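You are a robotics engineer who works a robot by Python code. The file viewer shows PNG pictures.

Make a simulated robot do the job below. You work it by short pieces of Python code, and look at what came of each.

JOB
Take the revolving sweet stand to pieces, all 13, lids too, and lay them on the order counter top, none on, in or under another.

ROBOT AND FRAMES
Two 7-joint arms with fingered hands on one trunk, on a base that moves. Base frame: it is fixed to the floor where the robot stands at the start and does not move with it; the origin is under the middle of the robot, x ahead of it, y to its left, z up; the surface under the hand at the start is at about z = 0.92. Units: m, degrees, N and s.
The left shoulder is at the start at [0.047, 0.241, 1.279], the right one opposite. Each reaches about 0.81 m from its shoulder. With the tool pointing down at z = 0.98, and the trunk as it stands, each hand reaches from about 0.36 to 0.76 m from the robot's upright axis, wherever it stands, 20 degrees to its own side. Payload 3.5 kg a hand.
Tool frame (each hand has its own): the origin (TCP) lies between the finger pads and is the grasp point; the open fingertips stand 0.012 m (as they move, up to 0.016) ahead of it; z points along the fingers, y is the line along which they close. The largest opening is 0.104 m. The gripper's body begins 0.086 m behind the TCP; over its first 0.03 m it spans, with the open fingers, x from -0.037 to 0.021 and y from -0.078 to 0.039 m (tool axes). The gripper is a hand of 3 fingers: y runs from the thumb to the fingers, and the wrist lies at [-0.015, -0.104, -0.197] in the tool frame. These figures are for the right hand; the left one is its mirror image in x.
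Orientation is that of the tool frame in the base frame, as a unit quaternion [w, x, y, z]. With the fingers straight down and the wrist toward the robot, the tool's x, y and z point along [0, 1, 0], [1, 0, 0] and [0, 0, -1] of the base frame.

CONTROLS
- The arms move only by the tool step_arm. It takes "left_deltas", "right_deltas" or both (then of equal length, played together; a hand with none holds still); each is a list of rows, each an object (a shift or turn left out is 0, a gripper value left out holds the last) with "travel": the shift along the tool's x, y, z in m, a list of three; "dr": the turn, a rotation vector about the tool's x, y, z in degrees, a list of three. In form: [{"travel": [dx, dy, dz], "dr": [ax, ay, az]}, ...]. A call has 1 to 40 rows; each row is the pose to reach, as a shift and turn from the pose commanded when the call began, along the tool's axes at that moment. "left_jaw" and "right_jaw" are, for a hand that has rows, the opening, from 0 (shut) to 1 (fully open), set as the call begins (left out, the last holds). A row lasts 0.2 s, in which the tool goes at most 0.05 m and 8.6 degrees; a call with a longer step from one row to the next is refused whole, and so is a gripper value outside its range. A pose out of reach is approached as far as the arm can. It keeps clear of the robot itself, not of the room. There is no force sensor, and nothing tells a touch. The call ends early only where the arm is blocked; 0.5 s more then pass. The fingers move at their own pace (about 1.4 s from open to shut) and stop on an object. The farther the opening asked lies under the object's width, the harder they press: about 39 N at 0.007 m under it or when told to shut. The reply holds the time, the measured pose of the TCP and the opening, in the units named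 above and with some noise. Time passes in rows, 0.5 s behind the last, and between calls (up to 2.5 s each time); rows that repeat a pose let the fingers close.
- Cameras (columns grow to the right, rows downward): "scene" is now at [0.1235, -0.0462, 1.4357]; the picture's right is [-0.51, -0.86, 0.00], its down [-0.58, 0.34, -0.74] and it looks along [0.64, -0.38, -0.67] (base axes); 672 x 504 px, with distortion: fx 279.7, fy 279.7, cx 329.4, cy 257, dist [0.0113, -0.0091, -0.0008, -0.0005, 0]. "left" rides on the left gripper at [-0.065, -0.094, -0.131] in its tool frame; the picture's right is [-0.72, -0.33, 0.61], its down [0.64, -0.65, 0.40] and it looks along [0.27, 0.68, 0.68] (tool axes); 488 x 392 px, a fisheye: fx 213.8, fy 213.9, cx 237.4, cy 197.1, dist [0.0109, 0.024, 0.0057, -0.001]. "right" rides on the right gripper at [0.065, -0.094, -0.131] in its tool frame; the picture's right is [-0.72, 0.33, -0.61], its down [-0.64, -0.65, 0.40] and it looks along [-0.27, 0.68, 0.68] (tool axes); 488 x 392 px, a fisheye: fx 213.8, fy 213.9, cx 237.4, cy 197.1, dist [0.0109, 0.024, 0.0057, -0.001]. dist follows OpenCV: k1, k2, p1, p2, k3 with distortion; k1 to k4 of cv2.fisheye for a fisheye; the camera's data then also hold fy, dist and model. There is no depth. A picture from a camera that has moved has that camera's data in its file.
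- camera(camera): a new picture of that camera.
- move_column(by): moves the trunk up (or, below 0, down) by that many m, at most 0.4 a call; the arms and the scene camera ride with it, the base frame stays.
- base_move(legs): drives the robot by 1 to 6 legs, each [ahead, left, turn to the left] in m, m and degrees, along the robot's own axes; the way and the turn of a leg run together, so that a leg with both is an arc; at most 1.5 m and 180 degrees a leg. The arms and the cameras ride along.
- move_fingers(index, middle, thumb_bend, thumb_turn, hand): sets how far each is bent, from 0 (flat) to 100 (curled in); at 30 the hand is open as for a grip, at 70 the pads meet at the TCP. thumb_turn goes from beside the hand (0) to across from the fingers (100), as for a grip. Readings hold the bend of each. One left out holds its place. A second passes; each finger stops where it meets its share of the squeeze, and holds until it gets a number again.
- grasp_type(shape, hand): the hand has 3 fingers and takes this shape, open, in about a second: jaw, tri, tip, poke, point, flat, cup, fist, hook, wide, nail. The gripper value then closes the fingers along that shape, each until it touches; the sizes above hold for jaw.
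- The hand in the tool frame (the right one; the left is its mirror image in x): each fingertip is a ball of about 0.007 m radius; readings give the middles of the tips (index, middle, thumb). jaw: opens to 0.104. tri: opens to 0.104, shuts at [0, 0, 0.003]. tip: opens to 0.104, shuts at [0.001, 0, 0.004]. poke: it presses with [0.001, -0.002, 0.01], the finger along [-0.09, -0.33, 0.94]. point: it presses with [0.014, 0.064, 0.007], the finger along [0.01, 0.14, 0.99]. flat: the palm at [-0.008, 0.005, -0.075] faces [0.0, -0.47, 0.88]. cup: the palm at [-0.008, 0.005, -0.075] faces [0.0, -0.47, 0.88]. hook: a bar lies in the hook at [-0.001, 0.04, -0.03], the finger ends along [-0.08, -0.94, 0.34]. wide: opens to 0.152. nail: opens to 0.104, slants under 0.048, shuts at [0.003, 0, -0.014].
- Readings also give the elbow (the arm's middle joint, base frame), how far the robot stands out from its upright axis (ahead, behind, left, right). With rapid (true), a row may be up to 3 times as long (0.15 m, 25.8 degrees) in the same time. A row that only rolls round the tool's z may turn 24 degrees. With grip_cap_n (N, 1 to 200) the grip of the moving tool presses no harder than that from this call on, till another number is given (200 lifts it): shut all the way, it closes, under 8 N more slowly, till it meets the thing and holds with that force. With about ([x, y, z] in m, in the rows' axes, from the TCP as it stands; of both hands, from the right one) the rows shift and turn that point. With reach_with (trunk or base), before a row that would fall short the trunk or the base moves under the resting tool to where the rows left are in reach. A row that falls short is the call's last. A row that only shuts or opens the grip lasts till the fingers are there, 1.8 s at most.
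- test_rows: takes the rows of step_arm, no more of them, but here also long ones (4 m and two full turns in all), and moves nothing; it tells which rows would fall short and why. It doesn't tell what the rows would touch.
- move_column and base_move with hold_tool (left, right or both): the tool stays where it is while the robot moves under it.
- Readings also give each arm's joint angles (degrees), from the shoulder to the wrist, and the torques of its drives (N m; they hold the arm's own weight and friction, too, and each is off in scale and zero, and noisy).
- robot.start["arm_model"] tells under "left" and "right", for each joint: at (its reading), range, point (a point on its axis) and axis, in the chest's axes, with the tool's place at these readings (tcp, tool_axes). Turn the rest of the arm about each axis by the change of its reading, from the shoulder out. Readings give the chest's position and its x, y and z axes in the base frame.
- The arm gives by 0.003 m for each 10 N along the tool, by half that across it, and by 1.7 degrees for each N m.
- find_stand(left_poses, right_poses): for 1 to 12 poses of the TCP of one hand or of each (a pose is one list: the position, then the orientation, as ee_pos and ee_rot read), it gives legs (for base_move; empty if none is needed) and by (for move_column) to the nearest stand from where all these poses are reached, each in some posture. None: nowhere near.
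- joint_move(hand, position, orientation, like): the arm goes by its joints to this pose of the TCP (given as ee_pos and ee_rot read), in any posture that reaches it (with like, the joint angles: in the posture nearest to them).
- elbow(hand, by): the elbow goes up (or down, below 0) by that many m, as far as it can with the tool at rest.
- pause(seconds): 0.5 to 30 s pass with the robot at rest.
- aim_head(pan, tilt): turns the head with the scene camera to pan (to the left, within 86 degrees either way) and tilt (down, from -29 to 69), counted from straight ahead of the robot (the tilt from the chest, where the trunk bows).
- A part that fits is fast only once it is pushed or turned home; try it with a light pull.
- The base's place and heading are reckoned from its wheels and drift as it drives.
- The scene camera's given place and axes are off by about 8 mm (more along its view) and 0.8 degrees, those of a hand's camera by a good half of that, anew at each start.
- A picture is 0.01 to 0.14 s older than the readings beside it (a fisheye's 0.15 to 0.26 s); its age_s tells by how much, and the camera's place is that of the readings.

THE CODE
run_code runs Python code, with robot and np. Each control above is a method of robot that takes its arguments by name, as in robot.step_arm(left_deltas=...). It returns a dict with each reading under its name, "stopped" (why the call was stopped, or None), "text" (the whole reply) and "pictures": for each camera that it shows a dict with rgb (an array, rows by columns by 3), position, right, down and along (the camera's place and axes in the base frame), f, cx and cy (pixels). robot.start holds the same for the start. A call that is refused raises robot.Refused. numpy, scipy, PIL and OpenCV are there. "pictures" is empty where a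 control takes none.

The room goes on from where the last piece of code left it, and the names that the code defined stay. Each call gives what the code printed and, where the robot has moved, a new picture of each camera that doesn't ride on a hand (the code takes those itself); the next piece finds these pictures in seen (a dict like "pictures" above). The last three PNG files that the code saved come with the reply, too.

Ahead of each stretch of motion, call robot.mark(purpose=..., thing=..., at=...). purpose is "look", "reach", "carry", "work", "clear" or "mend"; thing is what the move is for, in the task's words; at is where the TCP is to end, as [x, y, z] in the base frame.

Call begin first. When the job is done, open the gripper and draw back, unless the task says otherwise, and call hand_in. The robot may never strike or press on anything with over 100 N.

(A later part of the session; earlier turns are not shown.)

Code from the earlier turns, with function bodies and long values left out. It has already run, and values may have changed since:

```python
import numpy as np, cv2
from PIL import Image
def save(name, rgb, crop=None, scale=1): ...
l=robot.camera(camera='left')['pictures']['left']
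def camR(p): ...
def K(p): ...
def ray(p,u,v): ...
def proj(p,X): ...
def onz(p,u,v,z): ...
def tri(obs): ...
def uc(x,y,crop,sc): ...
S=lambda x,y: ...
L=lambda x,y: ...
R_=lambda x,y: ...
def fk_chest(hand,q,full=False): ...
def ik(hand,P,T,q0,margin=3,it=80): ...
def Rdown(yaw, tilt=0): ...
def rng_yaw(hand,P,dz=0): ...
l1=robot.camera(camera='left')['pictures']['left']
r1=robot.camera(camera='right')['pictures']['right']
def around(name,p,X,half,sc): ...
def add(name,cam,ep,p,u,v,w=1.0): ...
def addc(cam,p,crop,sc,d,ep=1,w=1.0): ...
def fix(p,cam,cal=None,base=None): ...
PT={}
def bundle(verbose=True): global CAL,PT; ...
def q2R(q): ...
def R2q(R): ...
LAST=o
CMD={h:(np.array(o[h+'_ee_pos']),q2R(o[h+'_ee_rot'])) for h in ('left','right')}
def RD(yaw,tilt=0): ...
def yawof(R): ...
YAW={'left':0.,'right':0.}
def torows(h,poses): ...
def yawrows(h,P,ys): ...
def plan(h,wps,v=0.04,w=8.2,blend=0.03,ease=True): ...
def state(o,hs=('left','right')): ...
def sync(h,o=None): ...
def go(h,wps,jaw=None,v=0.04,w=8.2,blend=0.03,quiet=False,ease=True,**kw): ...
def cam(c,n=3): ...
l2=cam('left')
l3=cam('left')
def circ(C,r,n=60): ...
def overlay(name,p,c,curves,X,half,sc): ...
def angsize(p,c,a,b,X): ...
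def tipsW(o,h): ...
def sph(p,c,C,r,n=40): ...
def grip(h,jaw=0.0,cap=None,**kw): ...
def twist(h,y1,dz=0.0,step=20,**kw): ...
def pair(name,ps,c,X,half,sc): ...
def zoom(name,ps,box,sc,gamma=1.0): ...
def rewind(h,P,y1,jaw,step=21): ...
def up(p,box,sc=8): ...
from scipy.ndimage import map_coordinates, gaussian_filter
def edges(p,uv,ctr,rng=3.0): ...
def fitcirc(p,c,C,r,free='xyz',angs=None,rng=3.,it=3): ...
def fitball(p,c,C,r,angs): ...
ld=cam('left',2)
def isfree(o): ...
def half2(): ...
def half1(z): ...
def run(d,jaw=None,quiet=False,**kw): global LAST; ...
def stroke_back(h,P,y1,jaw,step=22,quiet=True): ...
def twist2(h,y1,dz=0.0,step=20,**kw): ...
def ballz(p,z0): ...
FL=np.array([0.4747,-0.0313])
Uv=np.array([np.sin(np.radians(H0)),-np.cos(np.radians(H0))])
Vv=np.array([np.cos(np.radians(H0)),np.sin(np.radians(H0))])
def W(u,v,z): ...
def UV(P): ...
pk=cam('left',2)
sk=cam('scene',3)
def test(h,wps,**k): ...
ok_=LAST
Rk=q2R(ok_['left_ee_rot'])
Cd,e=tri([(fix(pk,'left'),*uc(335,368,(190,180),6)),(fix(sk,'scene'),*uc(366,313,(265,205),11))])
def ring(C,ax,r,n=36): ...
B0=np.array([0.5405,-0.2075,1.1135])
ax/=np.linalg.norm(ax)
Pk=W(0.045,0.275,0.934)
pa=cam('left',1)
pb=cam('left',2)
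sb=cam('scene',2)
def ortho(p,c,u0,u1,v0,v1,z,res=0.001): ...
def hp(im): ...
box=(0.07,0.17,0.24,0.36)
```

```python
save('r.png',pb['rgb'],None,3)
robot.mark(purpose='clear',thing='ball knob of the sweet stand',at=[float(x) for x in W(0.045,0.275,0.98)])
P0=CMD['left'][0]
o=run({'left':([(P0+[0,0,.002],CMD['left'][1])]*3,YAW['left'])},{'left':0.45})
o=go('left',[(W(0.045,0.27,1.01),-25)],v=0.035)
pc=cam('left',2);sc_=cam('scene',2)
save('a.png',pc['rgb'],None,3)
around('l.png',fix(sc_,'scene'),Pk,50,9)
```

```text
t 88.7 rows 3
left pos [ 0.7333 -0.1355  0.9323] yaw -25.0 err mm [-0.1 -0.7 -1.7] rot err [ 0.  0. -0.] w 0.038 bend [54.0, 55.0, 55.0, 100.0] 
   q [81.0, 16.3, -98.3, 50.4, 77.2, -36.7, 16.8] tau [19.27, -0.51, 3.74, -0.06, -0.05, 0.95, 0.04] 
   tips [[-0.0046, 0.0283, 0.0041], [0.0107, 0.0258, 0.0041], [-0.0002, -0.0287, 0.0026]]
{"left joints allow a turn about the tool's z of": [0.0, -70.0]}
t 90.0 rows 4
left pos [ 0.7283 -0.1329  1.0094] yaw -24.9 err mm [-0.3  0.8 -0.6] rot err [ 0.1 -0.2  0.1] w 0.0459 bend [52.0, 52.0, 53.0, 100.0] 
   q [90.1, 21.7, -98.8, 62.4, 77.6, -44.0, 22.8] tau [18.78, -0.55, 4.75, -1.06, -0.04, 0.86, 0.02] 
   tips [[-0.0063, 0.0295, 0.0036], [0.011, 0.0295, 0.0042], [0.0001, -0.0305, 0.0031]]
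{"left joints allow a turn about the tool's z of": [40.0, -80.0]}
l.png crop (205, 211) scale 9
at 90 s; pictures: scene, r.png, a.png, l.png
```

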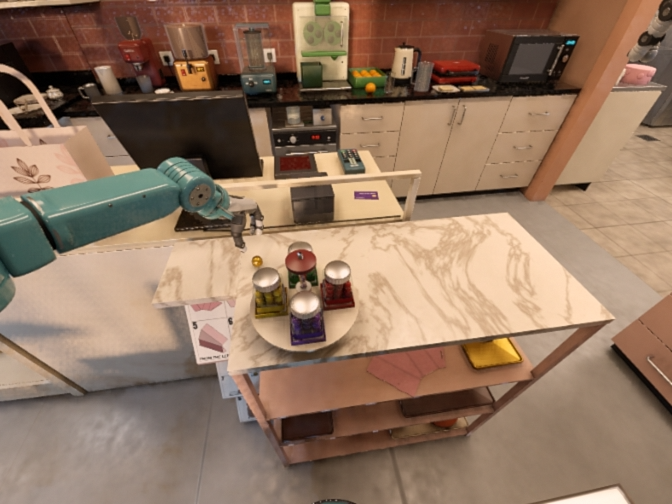

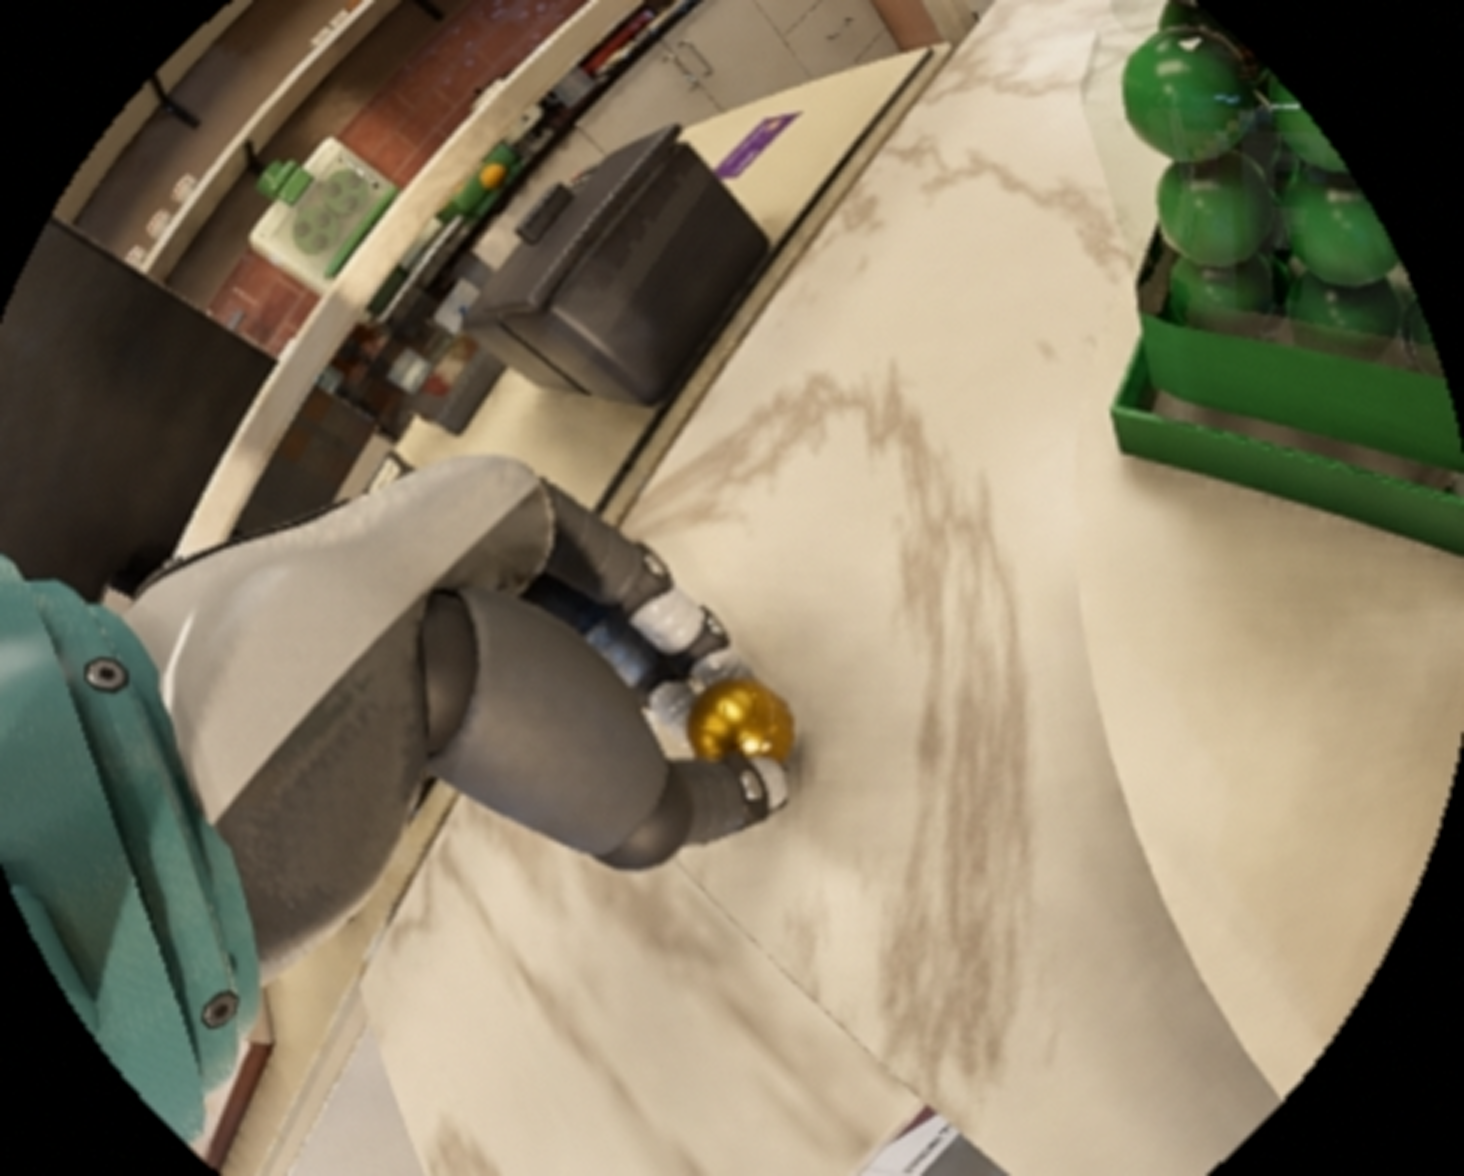

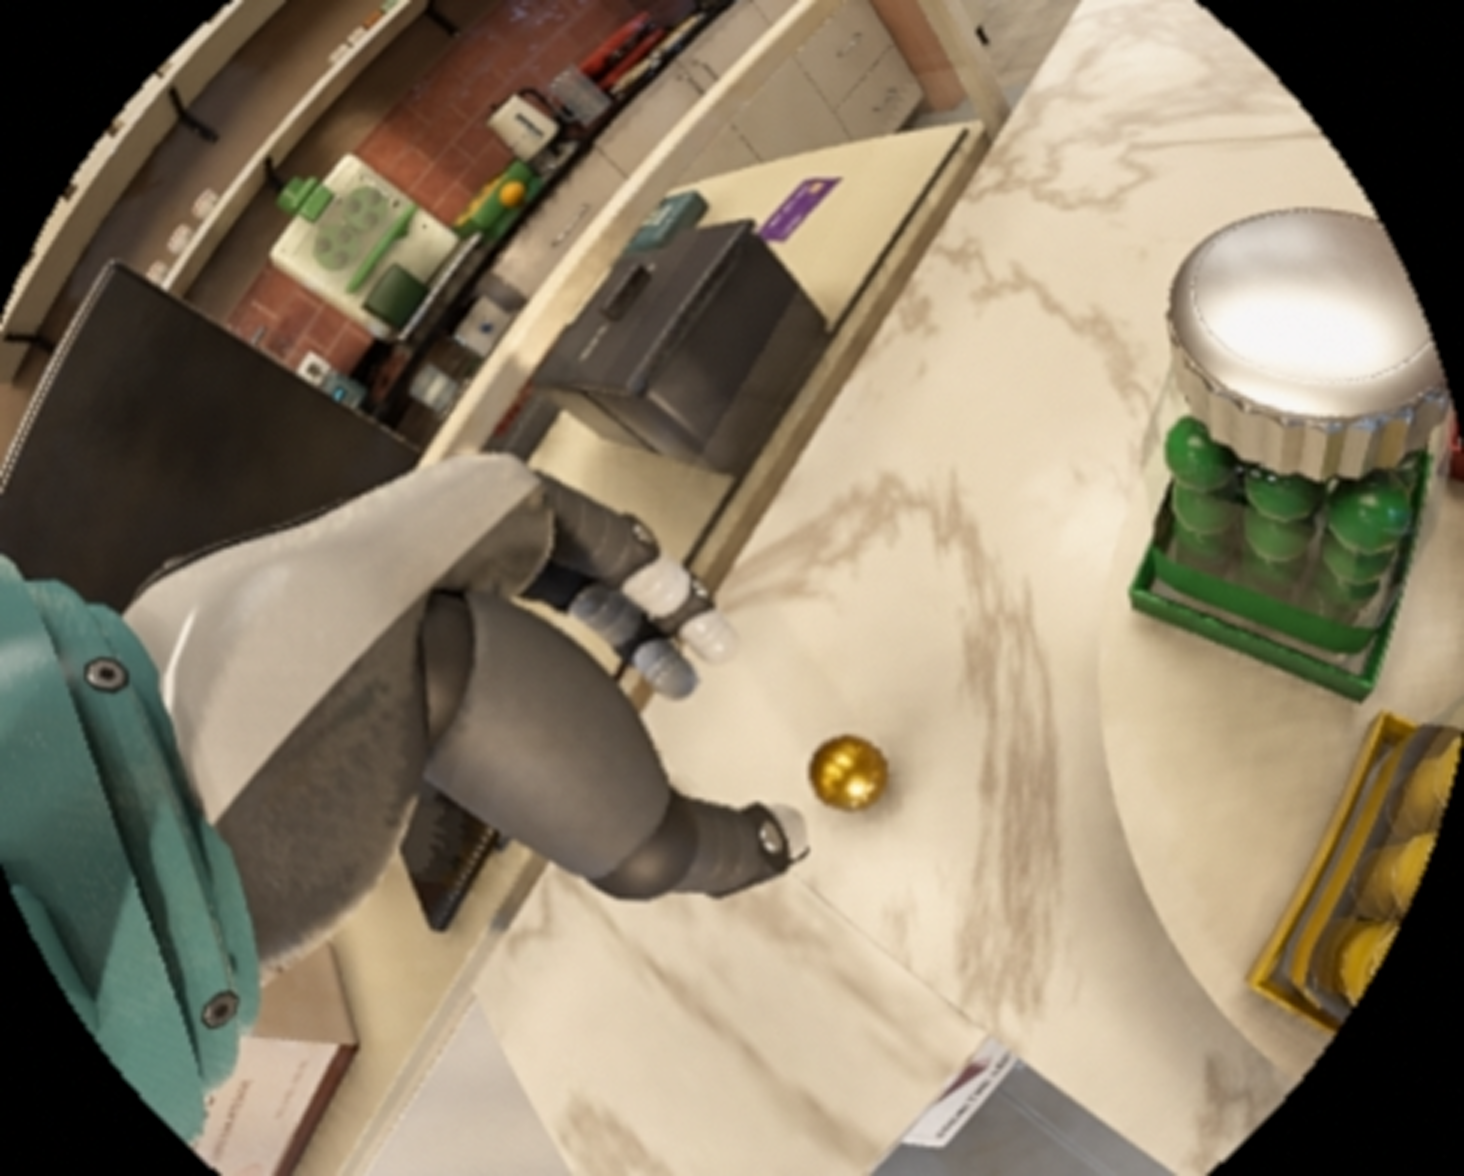

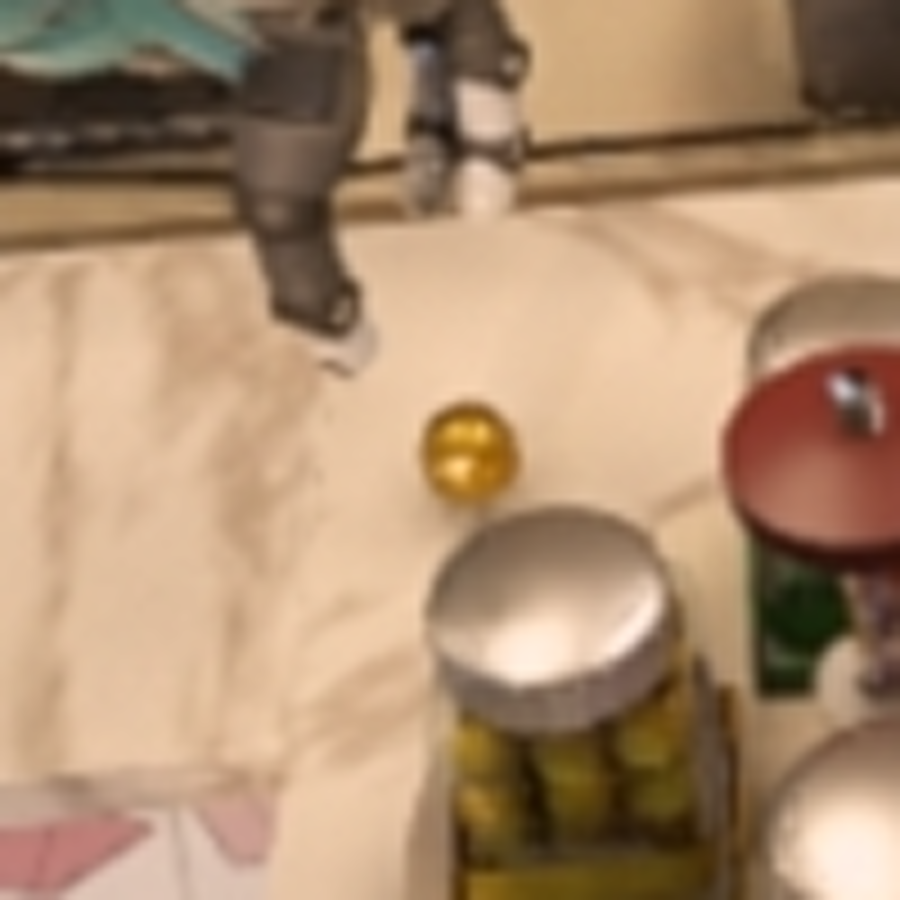

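```python
ZT=0.9215
A=np.array([0.5405,-0.2088])
robot.mark(purpose='reach',thing='canopy of the sweet stand',at=[float(A[0]),float(A[1]),1.089])
o=go('left',[(W(0.06,0.23,1.13),-30),(np.r_[A+[.01,.004],1.15],-43),(np.r_[A,1.105],-45)],jaw=0.74,v=0.04)
pa=cam('left',2);sa=cam('scene',3)
x,e,n=fitcirc(pa,'left',np.r_[A,1.0885],0.028,'xy',[(150,315),(70,110)],rng=4);print(x,e,n)
x3,e3,n3=fitcirc(pa,'left',np.r_[A,1.0835],0.028,'xy',[(270,80)],rng=3);print(x3,e3)
T=tipsW(o,'left')
overlay('a.png',pa,'left',[circ(np.r_[A,1.0885],.028),circ(np.r_[A,1.0835],.028),circ(np.r_[A,1.11],.004)],np.r_[A,1.09],65,8)
overlay('l.png',sa,'scene',[circ(np.r_[A,1.0885],.028),circ(np.r_[A,1.0835],.028)]+[sph(sa,'scene',t,.007,16) for t in T],np.r_[A,1.09],40,12)
G=PT['glid']
overlay('r.png',pc,'left',[circ(np.r_[G[:2],1.055],.025),circ(np.r_[G[:2],1.038],.025)],np.r_[G[:2],1.02],75,7)
```

```text
t 92.5 rows 10
left pos [ 0.5418 -0.2094  1.1031] yaw -44.9 err mm [ 1.3 -0.6 -1.9] rot err [0.3 0.1 0.1] w 0.0747 bend [41.0, 41.0, 41.0, 99.0] 
   q [102.3, 25.3, -96.5, 102.7, 73.8, -55.4, 39.8] tau [16.69, -0.34, 5.07, -1.51, -0.19, 0.84, 0.0] 
   tips [[-0.0058, 0.045, 0.0043], [0.0125, 0.0446, 0.0037], [0.0001, -0.0457, 0.0026]]
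{"left joints allow a turn about the tool's z of": [110.0, -150.0]}
[ 0.54132802 -0.21000817  1.0885      0.028     ] 0.14034441727261635 53
[ 0.54038476 -0.2095058   1.0835      0.028     ] 0.18507217691264394
a.png crop (188, 184) scale 8
l.png crop (260, 219) scale 12
r.png crop (360, 72) scale 7
at 93 s; pictures: scene, a.png, l.png, r.png
```

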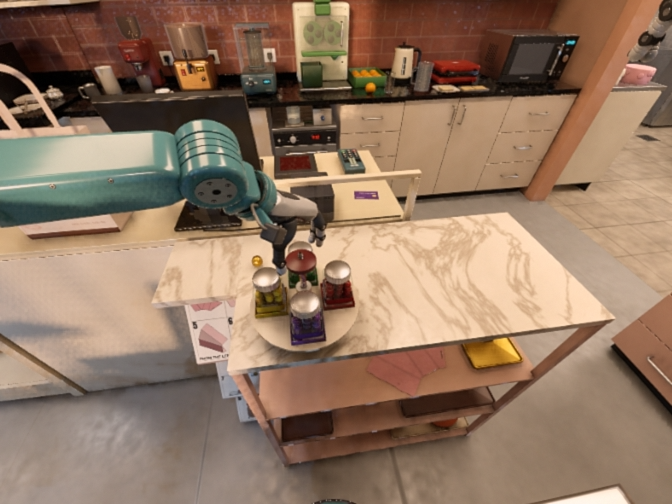

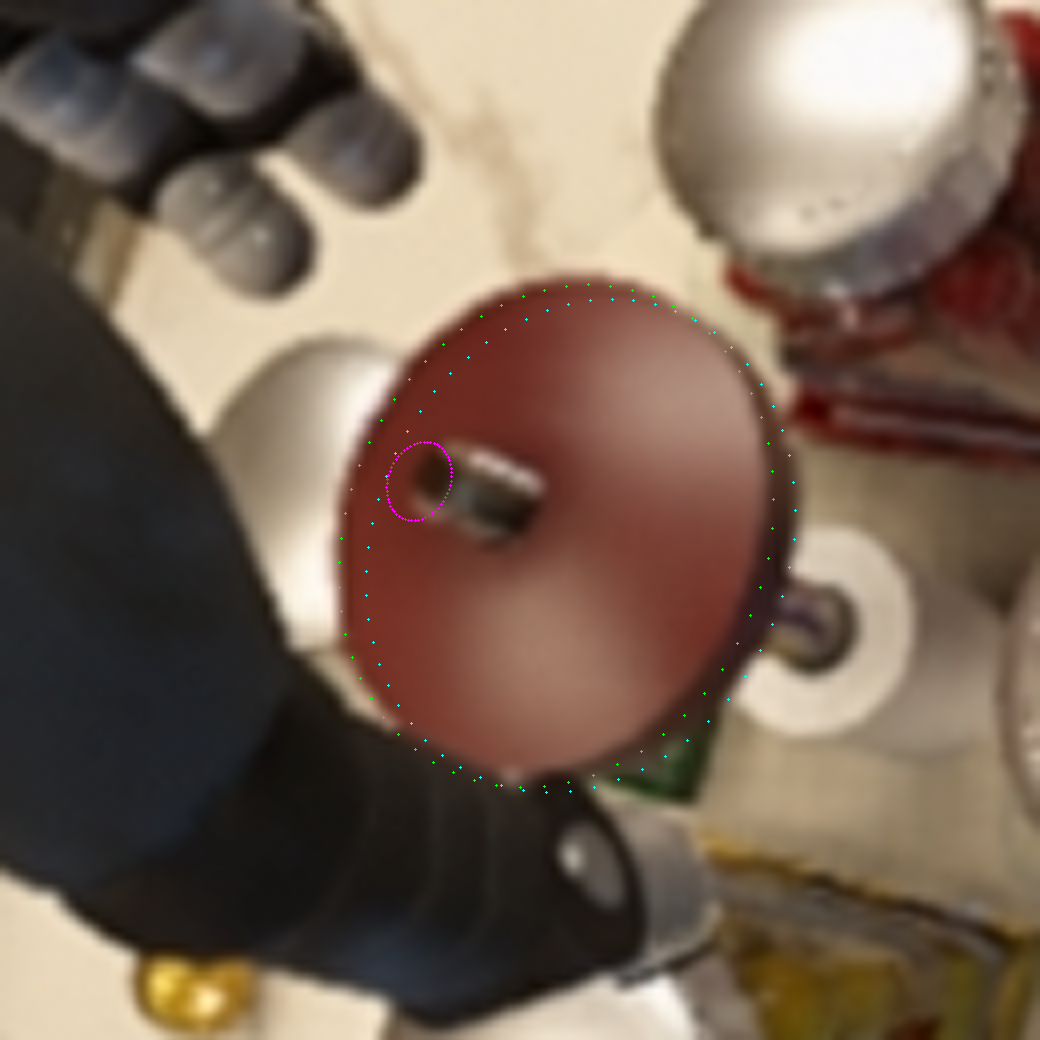

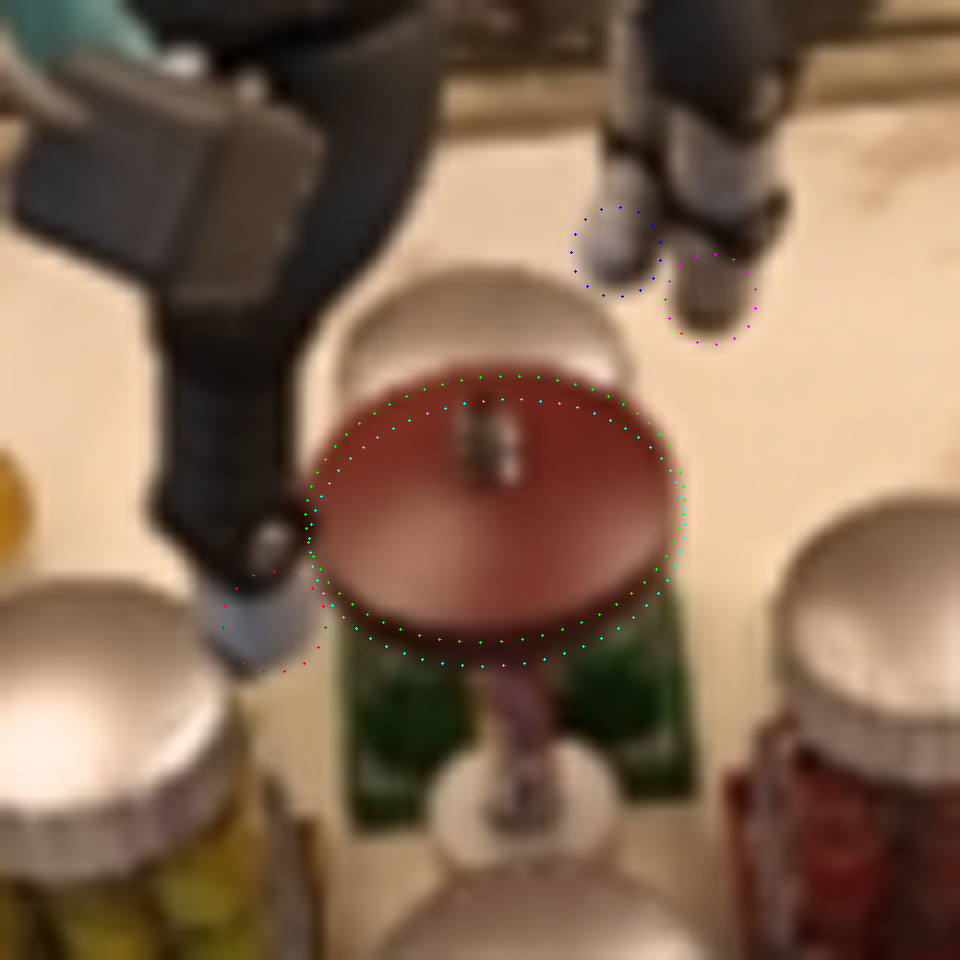

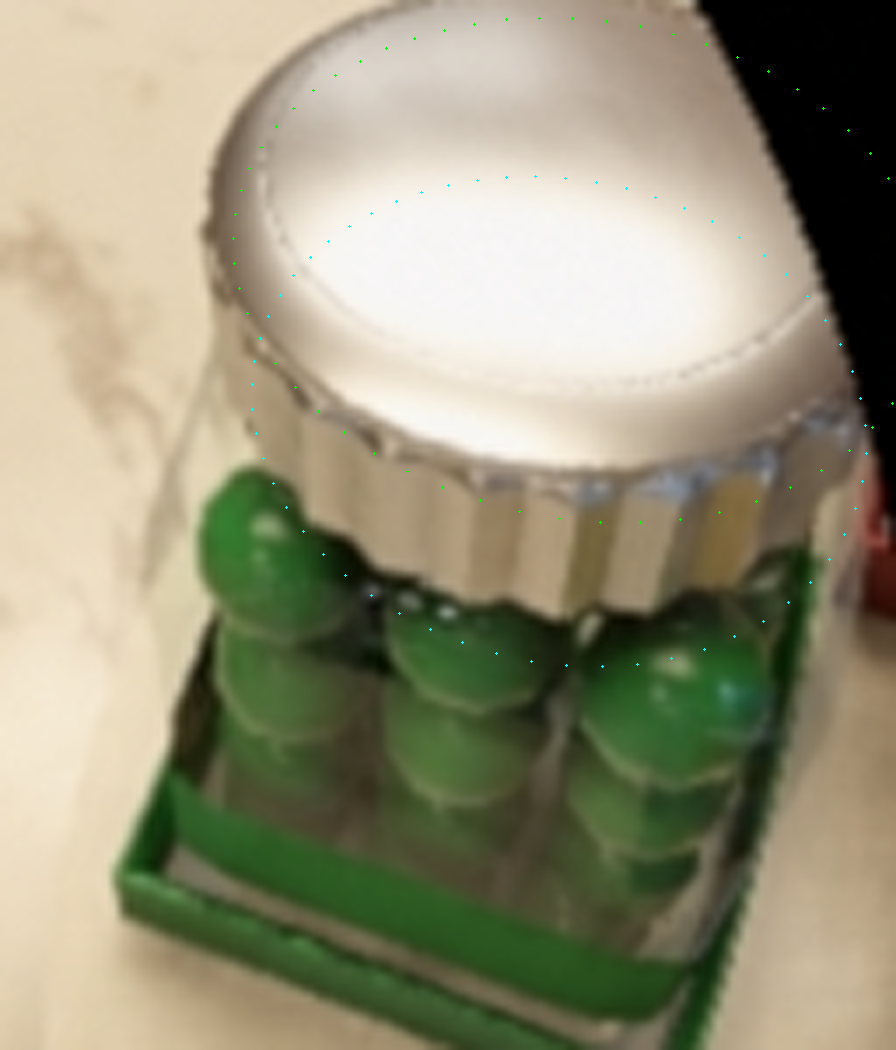

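```python
A=np.array([0.5405,-0.2093])
o=go('left',[(np.r_[A,1.090],-45)],v=0.012,jaw=0.66)
o=grip('left',0,10)
pa=cam('left',2);sa=cam('scene',3)
robot.mark(purpose='carry',thing='canopy of the sweet stand',at=[float(x) for x in W(0.41,0.055,0.935)])
o=go('left',[(np.r_[A,1.097],-45)],v=0.004)
pb=cam('left',2);sb=cam('scene',3)
zoom('a.png',[pa,pb],(190,185,310,305),6,0.8)
zoom('l.png',[sa,sb],(268,228,338,298),10,0.8)
```

```text
t 93.5 rows 3
left pos [ 0.5401 -0.2093  1.0879] yaw -44.9 err mm [-0.4  0.  -2.1] rot err [0.3 0.1 0.1] w 0.0684 bend [44.0, 43.0, 44.0, 99.0] 
   q [100.6, 25.2, -97.2, 102.7, 71.6, -54.4, 40.5] tau [15.63, -0.58, 4.41, -0.44, -0.25, 0.93, 0.11] 
   tips [[-0.0061, 0.0404, 0.0038], [0.0113, 0.042, 0.0032], [0.0004, -0.0417, 0.0031]]
{"left joints allow a turn about the tool's z of": [110.0, -150.0]}
t 94.8 rows 1
left pos [ 0.5401 -0.2092  1.0878] yaw -44.9 err mm [-0.4  0.1 -2.2] rot err [0.3 0.1 0.1] w 0.0496 bend [51.0, 52.0, 50.0, 100.0] 
   q [100.6, 25.2, -97.3, 102.7, 71.6, -54.4, 40.5] tau [16.76, -0.06, 4.89, -0.38, -0.2, 0.79, 0.06] 
   tips [[-0.0055, 0.0308, 0.0044], [0.0112, 0.0307, 0.0032], [0.0003, -0.0341, 0.003]]
{"left joints allow a turn about the tool's z of": [110.0, -150.0]}
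t 95.8 rows 3
left pos [ 0.5401 -0.2093  1.0947] yaw -44.9 err mm [-0.4  0.  -2.3] rot err [0.3 0.1 0.1] w 0.0482 bend [52.0, 53.0, 52.0, 100.0] 
   q [101.1, 25.2, -96.8, 102.7, 72.4, -54.9, 40.2] tau [16.77, -0.1, 5.3, -1.31, -0.16, 0.74, 0.01] 
   tips [[-0.0055, 0.0308, 0.0044], [0.0113, 0.03, 0.0032], [-0.0002, -0.0332, 0.0027]]
{"left joints allow a turn about the tool's z of": [110.0, -150.0]}
at 96 s; pictures: scene, a.png, l.png
```

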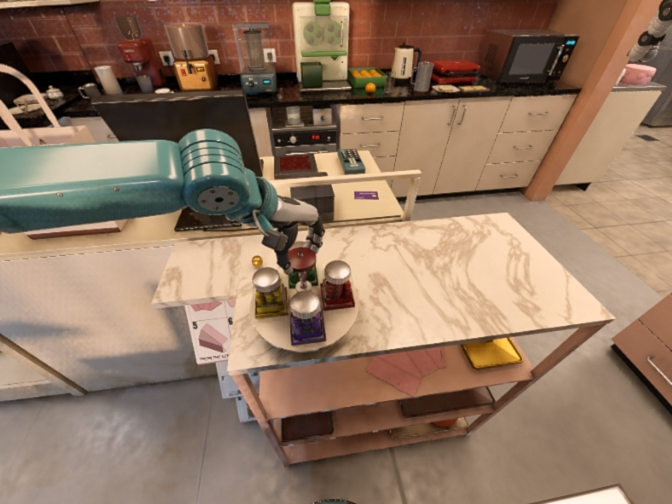

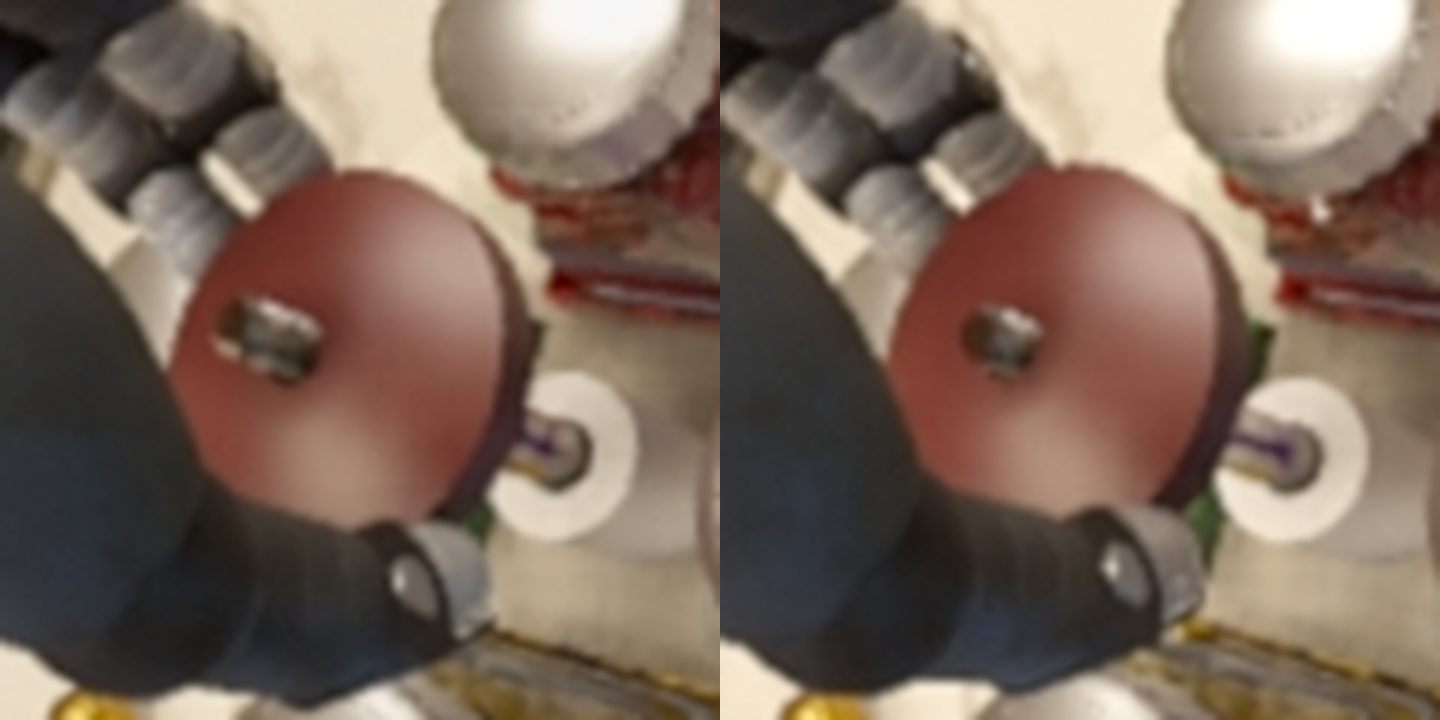

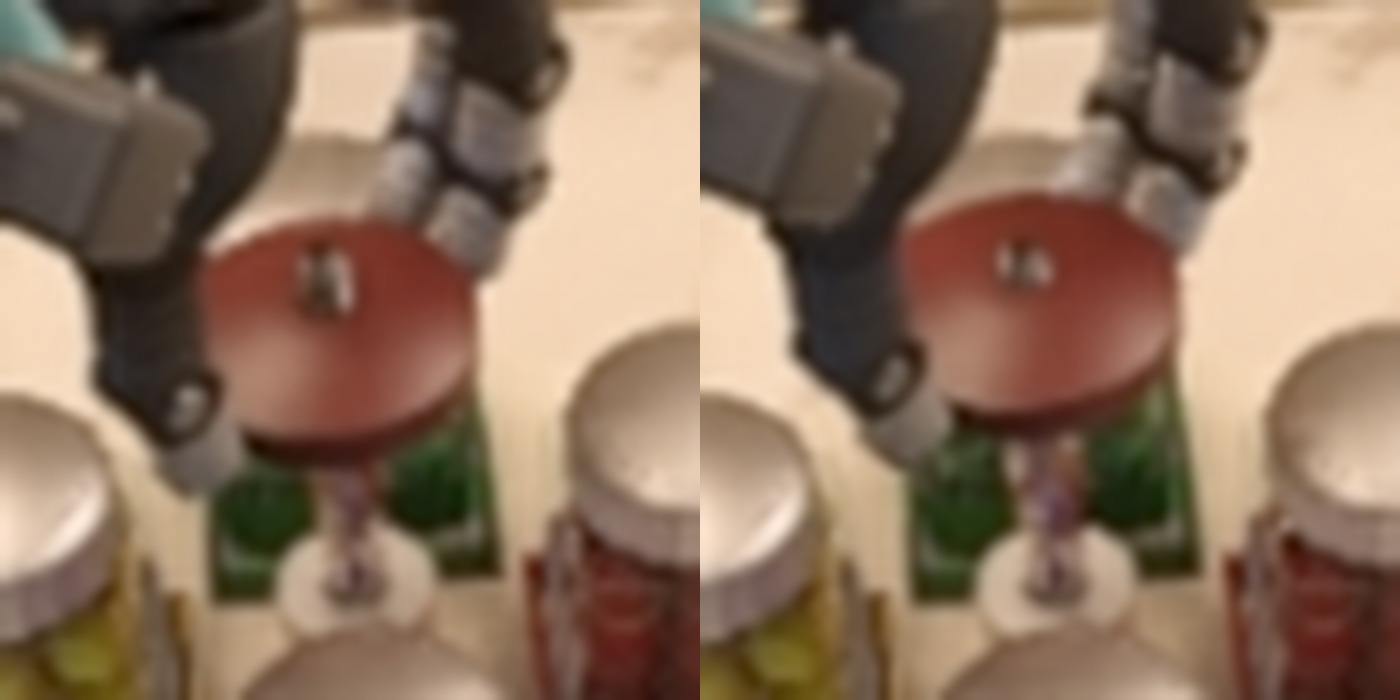

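```python
def syncp(h):
    CMD[h]=(np.array(LAST[h+'_ee_pos']),CMD[h][1])
syncp('left')
test('left',[(np.r_[A,1.14],-45),(W(0.40,0.055,1.10),-50),(W(0.40,0.055,.932),-50)])
test('left',[(np.r_[A,1.14],-45),(W(0.33,0.06,1.10),-50),(W(0.33,0.06,.932),-50)])
o=go('left',[(np.r_[A,1.135],-45)],v=0.01)
pb=cam('left',2);sb=cam('scene',3)
zoom('a.png',[pb],(190,185,340,335),6,0.8)
zoom('l.png',[sb],(268,208,338,298),10,0.8)
```

```text
6 every row is in reach
6 every row is in reach
t 97.3 rows 6
left pos [ 0.5409 -0.2081  1.1356] yaw -45.1 err mm [0.4 1.2 0.6] rot err [ 0.3  0.1 -0.1] w 0.0483 bend [52.0, 53.0, 52.0, 100.0] 
   q [104.6, 25.5, -93.4, 102.0, 77.9, -58.5, 37.5] tau [16.75, -0.38, 4.96, -1.81, -0.18, 0.81, 0.03] 
   tips [[-0.0055, 0.0308, 0.0044], [0.0113, 0.03, 0.0032], [-0.0002, -0.0332, 0.0027]]
{"left joints allow a turn about the tool's z of": [110.0, -140.0]}
at 97 s; pictures: scene, a.png, l.png
```

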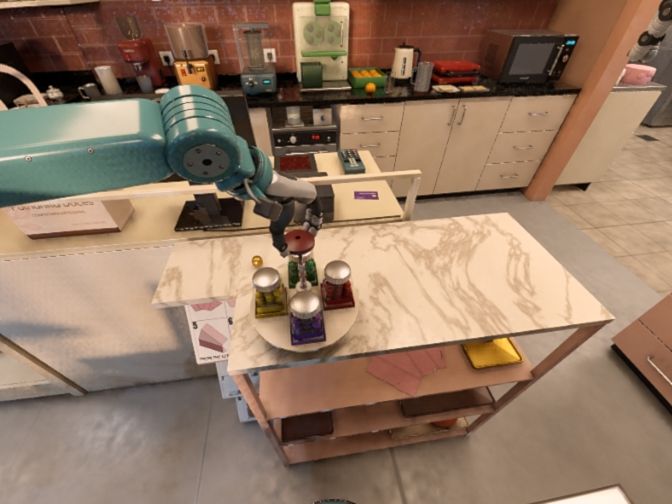

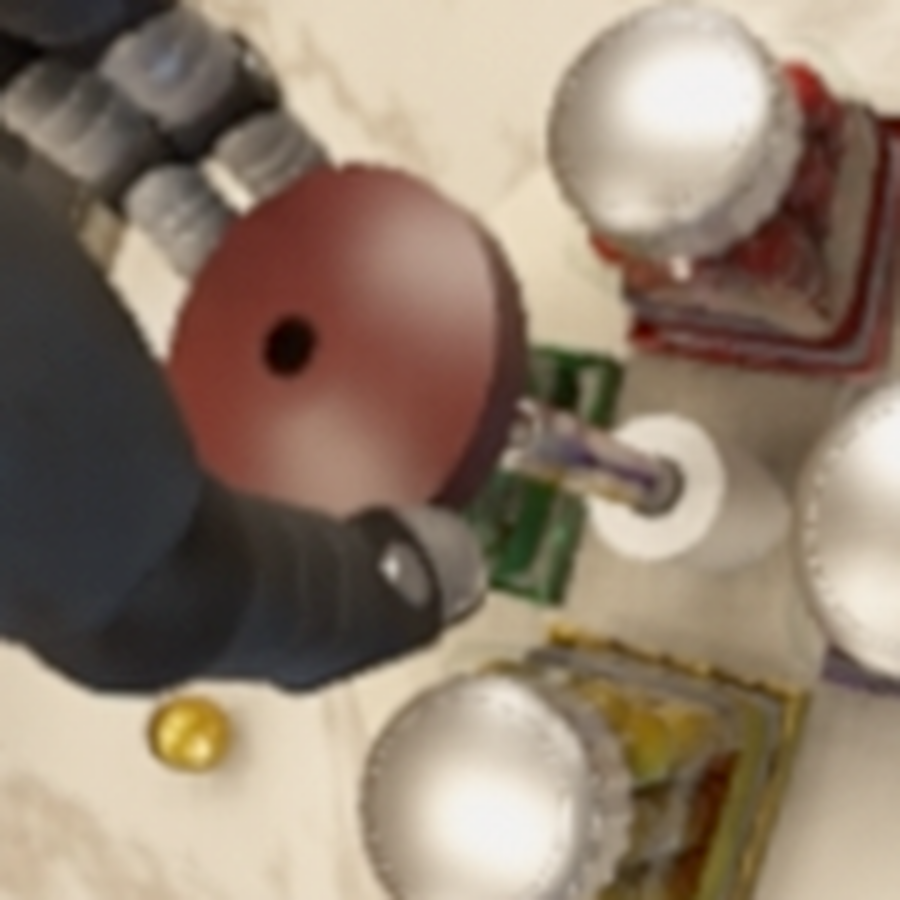

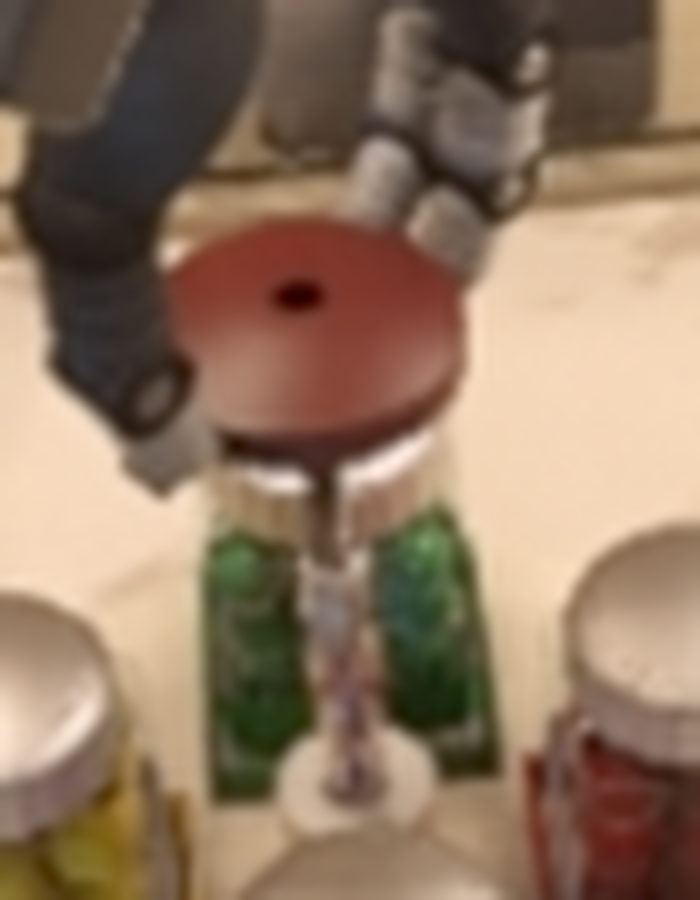

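```python
Pc=W(0.405,0.06,0.933)
o=go('left',[(W(0.27,0.085,1.135),-48),(W(0.405,0.06,1.07),-50),(W(0.405,0.06,0.945),-50)],v=0.04)
syncp('left')
o=go('left',[(W(0.405,0.06,0.9335),-50)],v=0.007)
pa=cam('left',1)
robot.mark(purpose='clear',thing='canopy of the sweet stand',at=[float(x) for x in W(0.405,0.06,1.0)])
o=run({'left':([(CMD['left'][0]+[0,0,.0005],CMD['left'][1])]*3,YAW['left'])},{'left':0.70})
pb=cam('left',1)
o=go('left',[(W(0.405,0.06,1.0),-50)],v=0.035)
pc=cam('left',2)
zoom('a.png',[pa,pb,pc],(180,175,340,335),3,0.8)
```

```text
t 100.0 rows 11
left pos [ 0.4494 -0.4404  0.945 ] yaw -50.0 err mm [ 3.8 -0.7  0. ] rot err [ 0.1 -0.1  0. ] w 0.0479 bend [52.0, 53.0, 52.0, 100.0] 
   q [74.8, -22.3, -94.9, 52.5, 53.0, -49.4, 36.0] tau [15.05, -3.42, 3.46, 2.35, -0.22, 0.91, 0.03] 
   tips [[-0.0055, 0.0308, 0.0044], [0.0113, 0.03, 0.0032], [-0.0002, -0.0332, 0.0027]]
{"left joints allow a turn about the tool's z of": [20.0, 0.0]}
t 100.9 rows 3
left pos [ 0.4442 -0.4396  0.9329] yaw -50.0 err mm [-1.4  0.1 -0.6] rot err [ 0.1 -0.1  0. ] w 0.0479 bend [52.0, 53.0, 52.0, 100.0] 
   q [71.9, -22.2, -93.7, 52.4, 49.7, -49.7, 35.8] tau [14.7, -4.35, 3.23, 2.13, -0.26, 1.06, 0.07] 
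   tips [[-0.0055, 0.0308, 0.0044], [0.0113, 0.03, 0.0032], [-0.0002, -0.0332, 0.0027]]
{"left joints allow a turn about the tool's z of": [20.0, -10.0]}
t 102.7 rows 3
left pos [ 0.4436 -0.4397  0.9346] yaw -50.0 err mm [-2.  -0.   0.6] rot err [ 0.1 -0.1  0. ] w 0.0726 bend [42.0, 43.0, 42.0, 99.0] 
   q [72.1, -22.0, -93.7, 53.0, 49.5, -49.9, 36.2] tau [14.4, -3.74, 3.53, 2.38, -0.2, 0.87, -0.03] 
   tips [[-0.0059, 0.0435, 0.0048], [0.0118, 0.0428, 0.0035], [-0.0001, -0.0444, 0.0029]]
{"left joints allow a turn about the tool's z of": [20.0, -10.0]}
t 103.7 rows 3
left pos [ 0.4423 -0.4378  1.0011] yaw -50.0 err mm [-3.3  1.9  1.1] rot err [ 0.  -0.1  0. ] w 0.0726 bend [42.0, 42.0, 42.0, 99.0] 
   q [78.4, -20.1, -88.2, 60.6, 52.1, -58.0, 37.0] tau [15.12, -2.44, 3.95, 2.06, -0.07, 0.75, -0.03] 
   tips [[-0.0059, 0.0435, 0.0048], [0.0118, 0.0428, 0.0035], [-0.0001, -0.0444, 0.0029]]
{"left joints allow a turn about the tool's z of": [30.0, -10.0]}
at 104 s; pictures: scene, a.png
```

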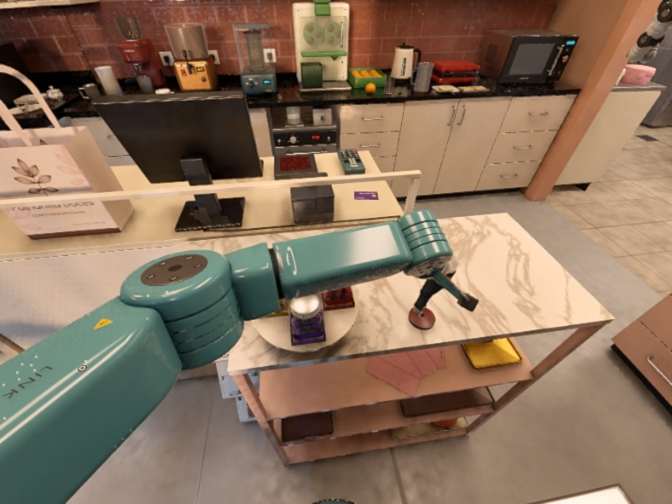

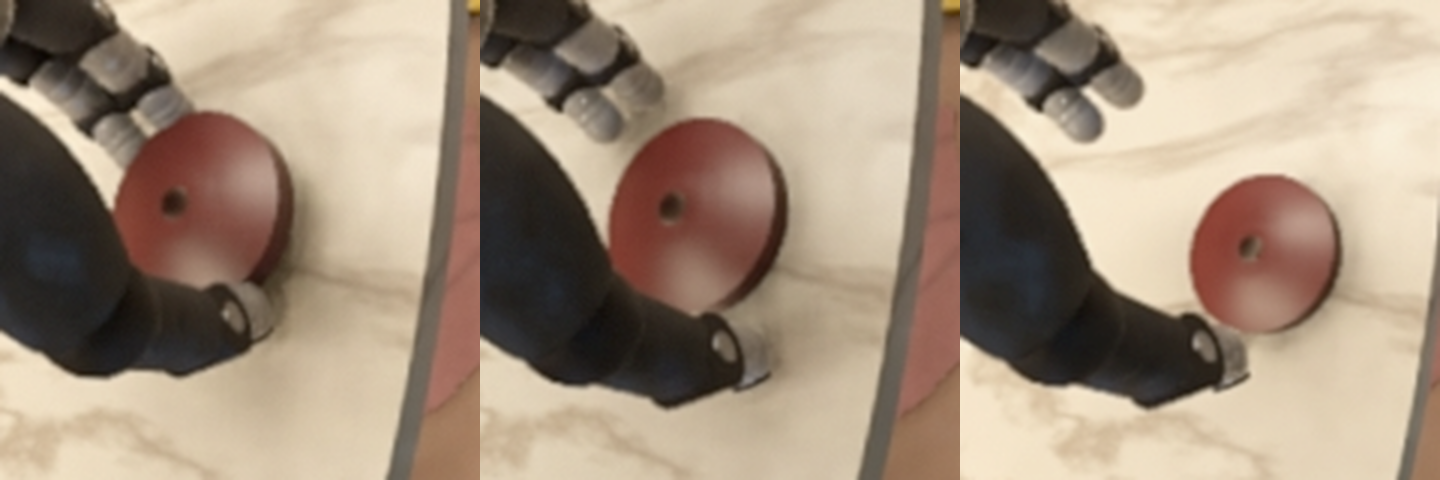

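```python
Pk_=np.array(ok_['left_ee_pos']);Rk=q2R(ok_['left_ee_rot'])
cur=[]
for y in (-0.062,-0.05,0.05,0.062):
    cur.append(np.array([Pk_+Rk@np.array([0,y,z]) for z in np.arange(0,-0.0901,-0.01)]))
cur.append(np.array([Pk_+Rk@np.array([0,y,-0.06]) for y in np.arange(-.06,0.0601,0.01)]))
overlay('a.png',sk,'scene',cur,Pk_+[0,0,.04],55,9)
Y=np.array([0.557,-0.145])
test('left',[(W(0.3,0.08,1.14),-50),(np.r_[Y,1.13],-50),(np.r_[Y,1.05],-50),(np.r_[Y,1.05],130)])
```

```text
a.png crop (240, 160) scale 9
15 every row is in reach
at 104 s; pictures: scene, a.png
```

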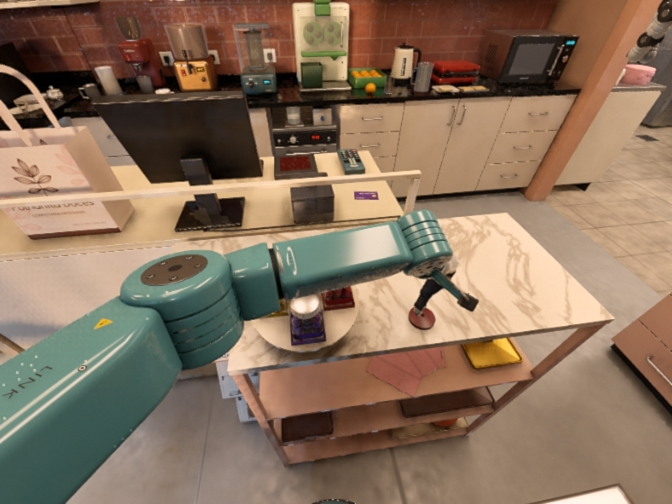

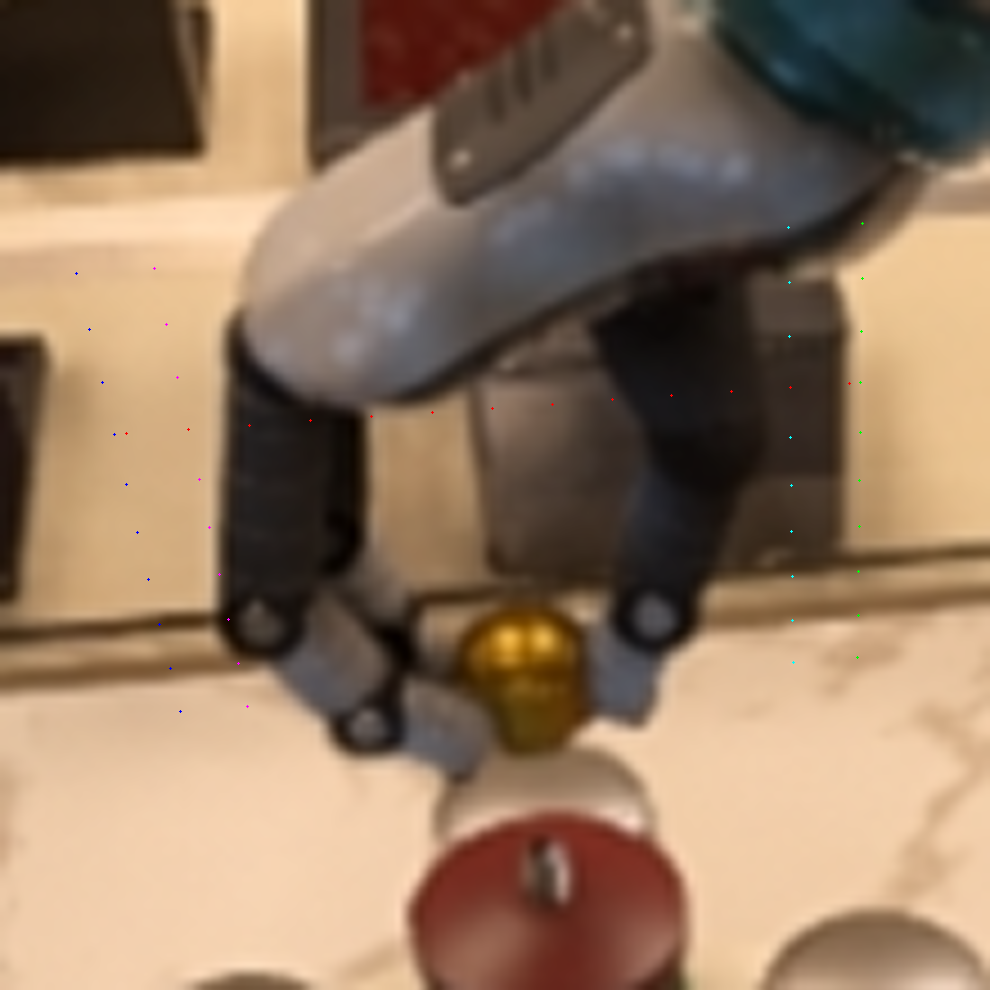

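```python
def syncp(h,k=0.6):
    CMD[h]=(CMD[h][0]+k*(np.array(LAST[h+'_ee_pos'])-CMD[h][0]),CMD[h][1])
syncp('left')
robot.mark(purpose='reach',thing='lid of the yellow jar',at=[float(Y[0]),float(Y[1]),1.05])
o=go('left',[(W(0.33,0.07,1.135),-50),(W(0.11,0.10,1.155),-50),(np.r_[Y,1.13],-50),(np.r_[Y,1.08],-50)],v=0.045,jaw=0.66)
pa=cam('left',2);sa=cam('scene',3)
def lidfit(p,c,Y,z=1.055,rng=5):
    x,e,n=fitcirc(p,c,np.r_[Y[:2],z],0.0247,'xy',[(110,260)] if c=='left' else [(280,70)],rng=rng);return x,e,n
print(lidfit(pa,'left',Y))
def lidov(name,p,c,Y,half=65,sc=8,zt=1.055):
    return overlay(name,p,c,[circ(np.r_[Y[:2],zt],.0247),circ(np.r_[Y[:2],zt-.015],.0247)],np.r_[Y[:2],zt-.005],half,sc)
lidov('a.png',pa,'left',Y);lidov('l.png',sa,'scene',Y,40,12)
```

```text
t 106.5 rows 12
left pos [ 0.5577 -0.1477  1.0793] yaw -50.0 err mm [ 0.7 -2.7 -0.7] rot err [ 0.  -0.1  0. ] w 0.0689 bend [44.0, 44.0, 43.0, 99.0] 
   q [87.2, 36.8, -82.8, 106.2, 72.2, -59.7, 22.0] tau [15.2, -0.15, 5.2, 0.91, -0.12, 0.98, 0.08] 
   tips [[-0.0054, 0.0408, 0.0034], [0.0113, 0.0417, 0.0042], [0.0002, -0.042, 0.0031]]
{"left joints allow a turn about the tool's z of": [130.0, -170.0]}
(array([ 0.55468781, -0.14389406,  1.055     ,  0.0247    ]), np.float64(0.17805659705390742), np.int64(34))
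a.png crop (197, 189) scale 8
l.png crop (227, 238) scale 12
at 106 s; pictures: scene, a.png, l.png
```

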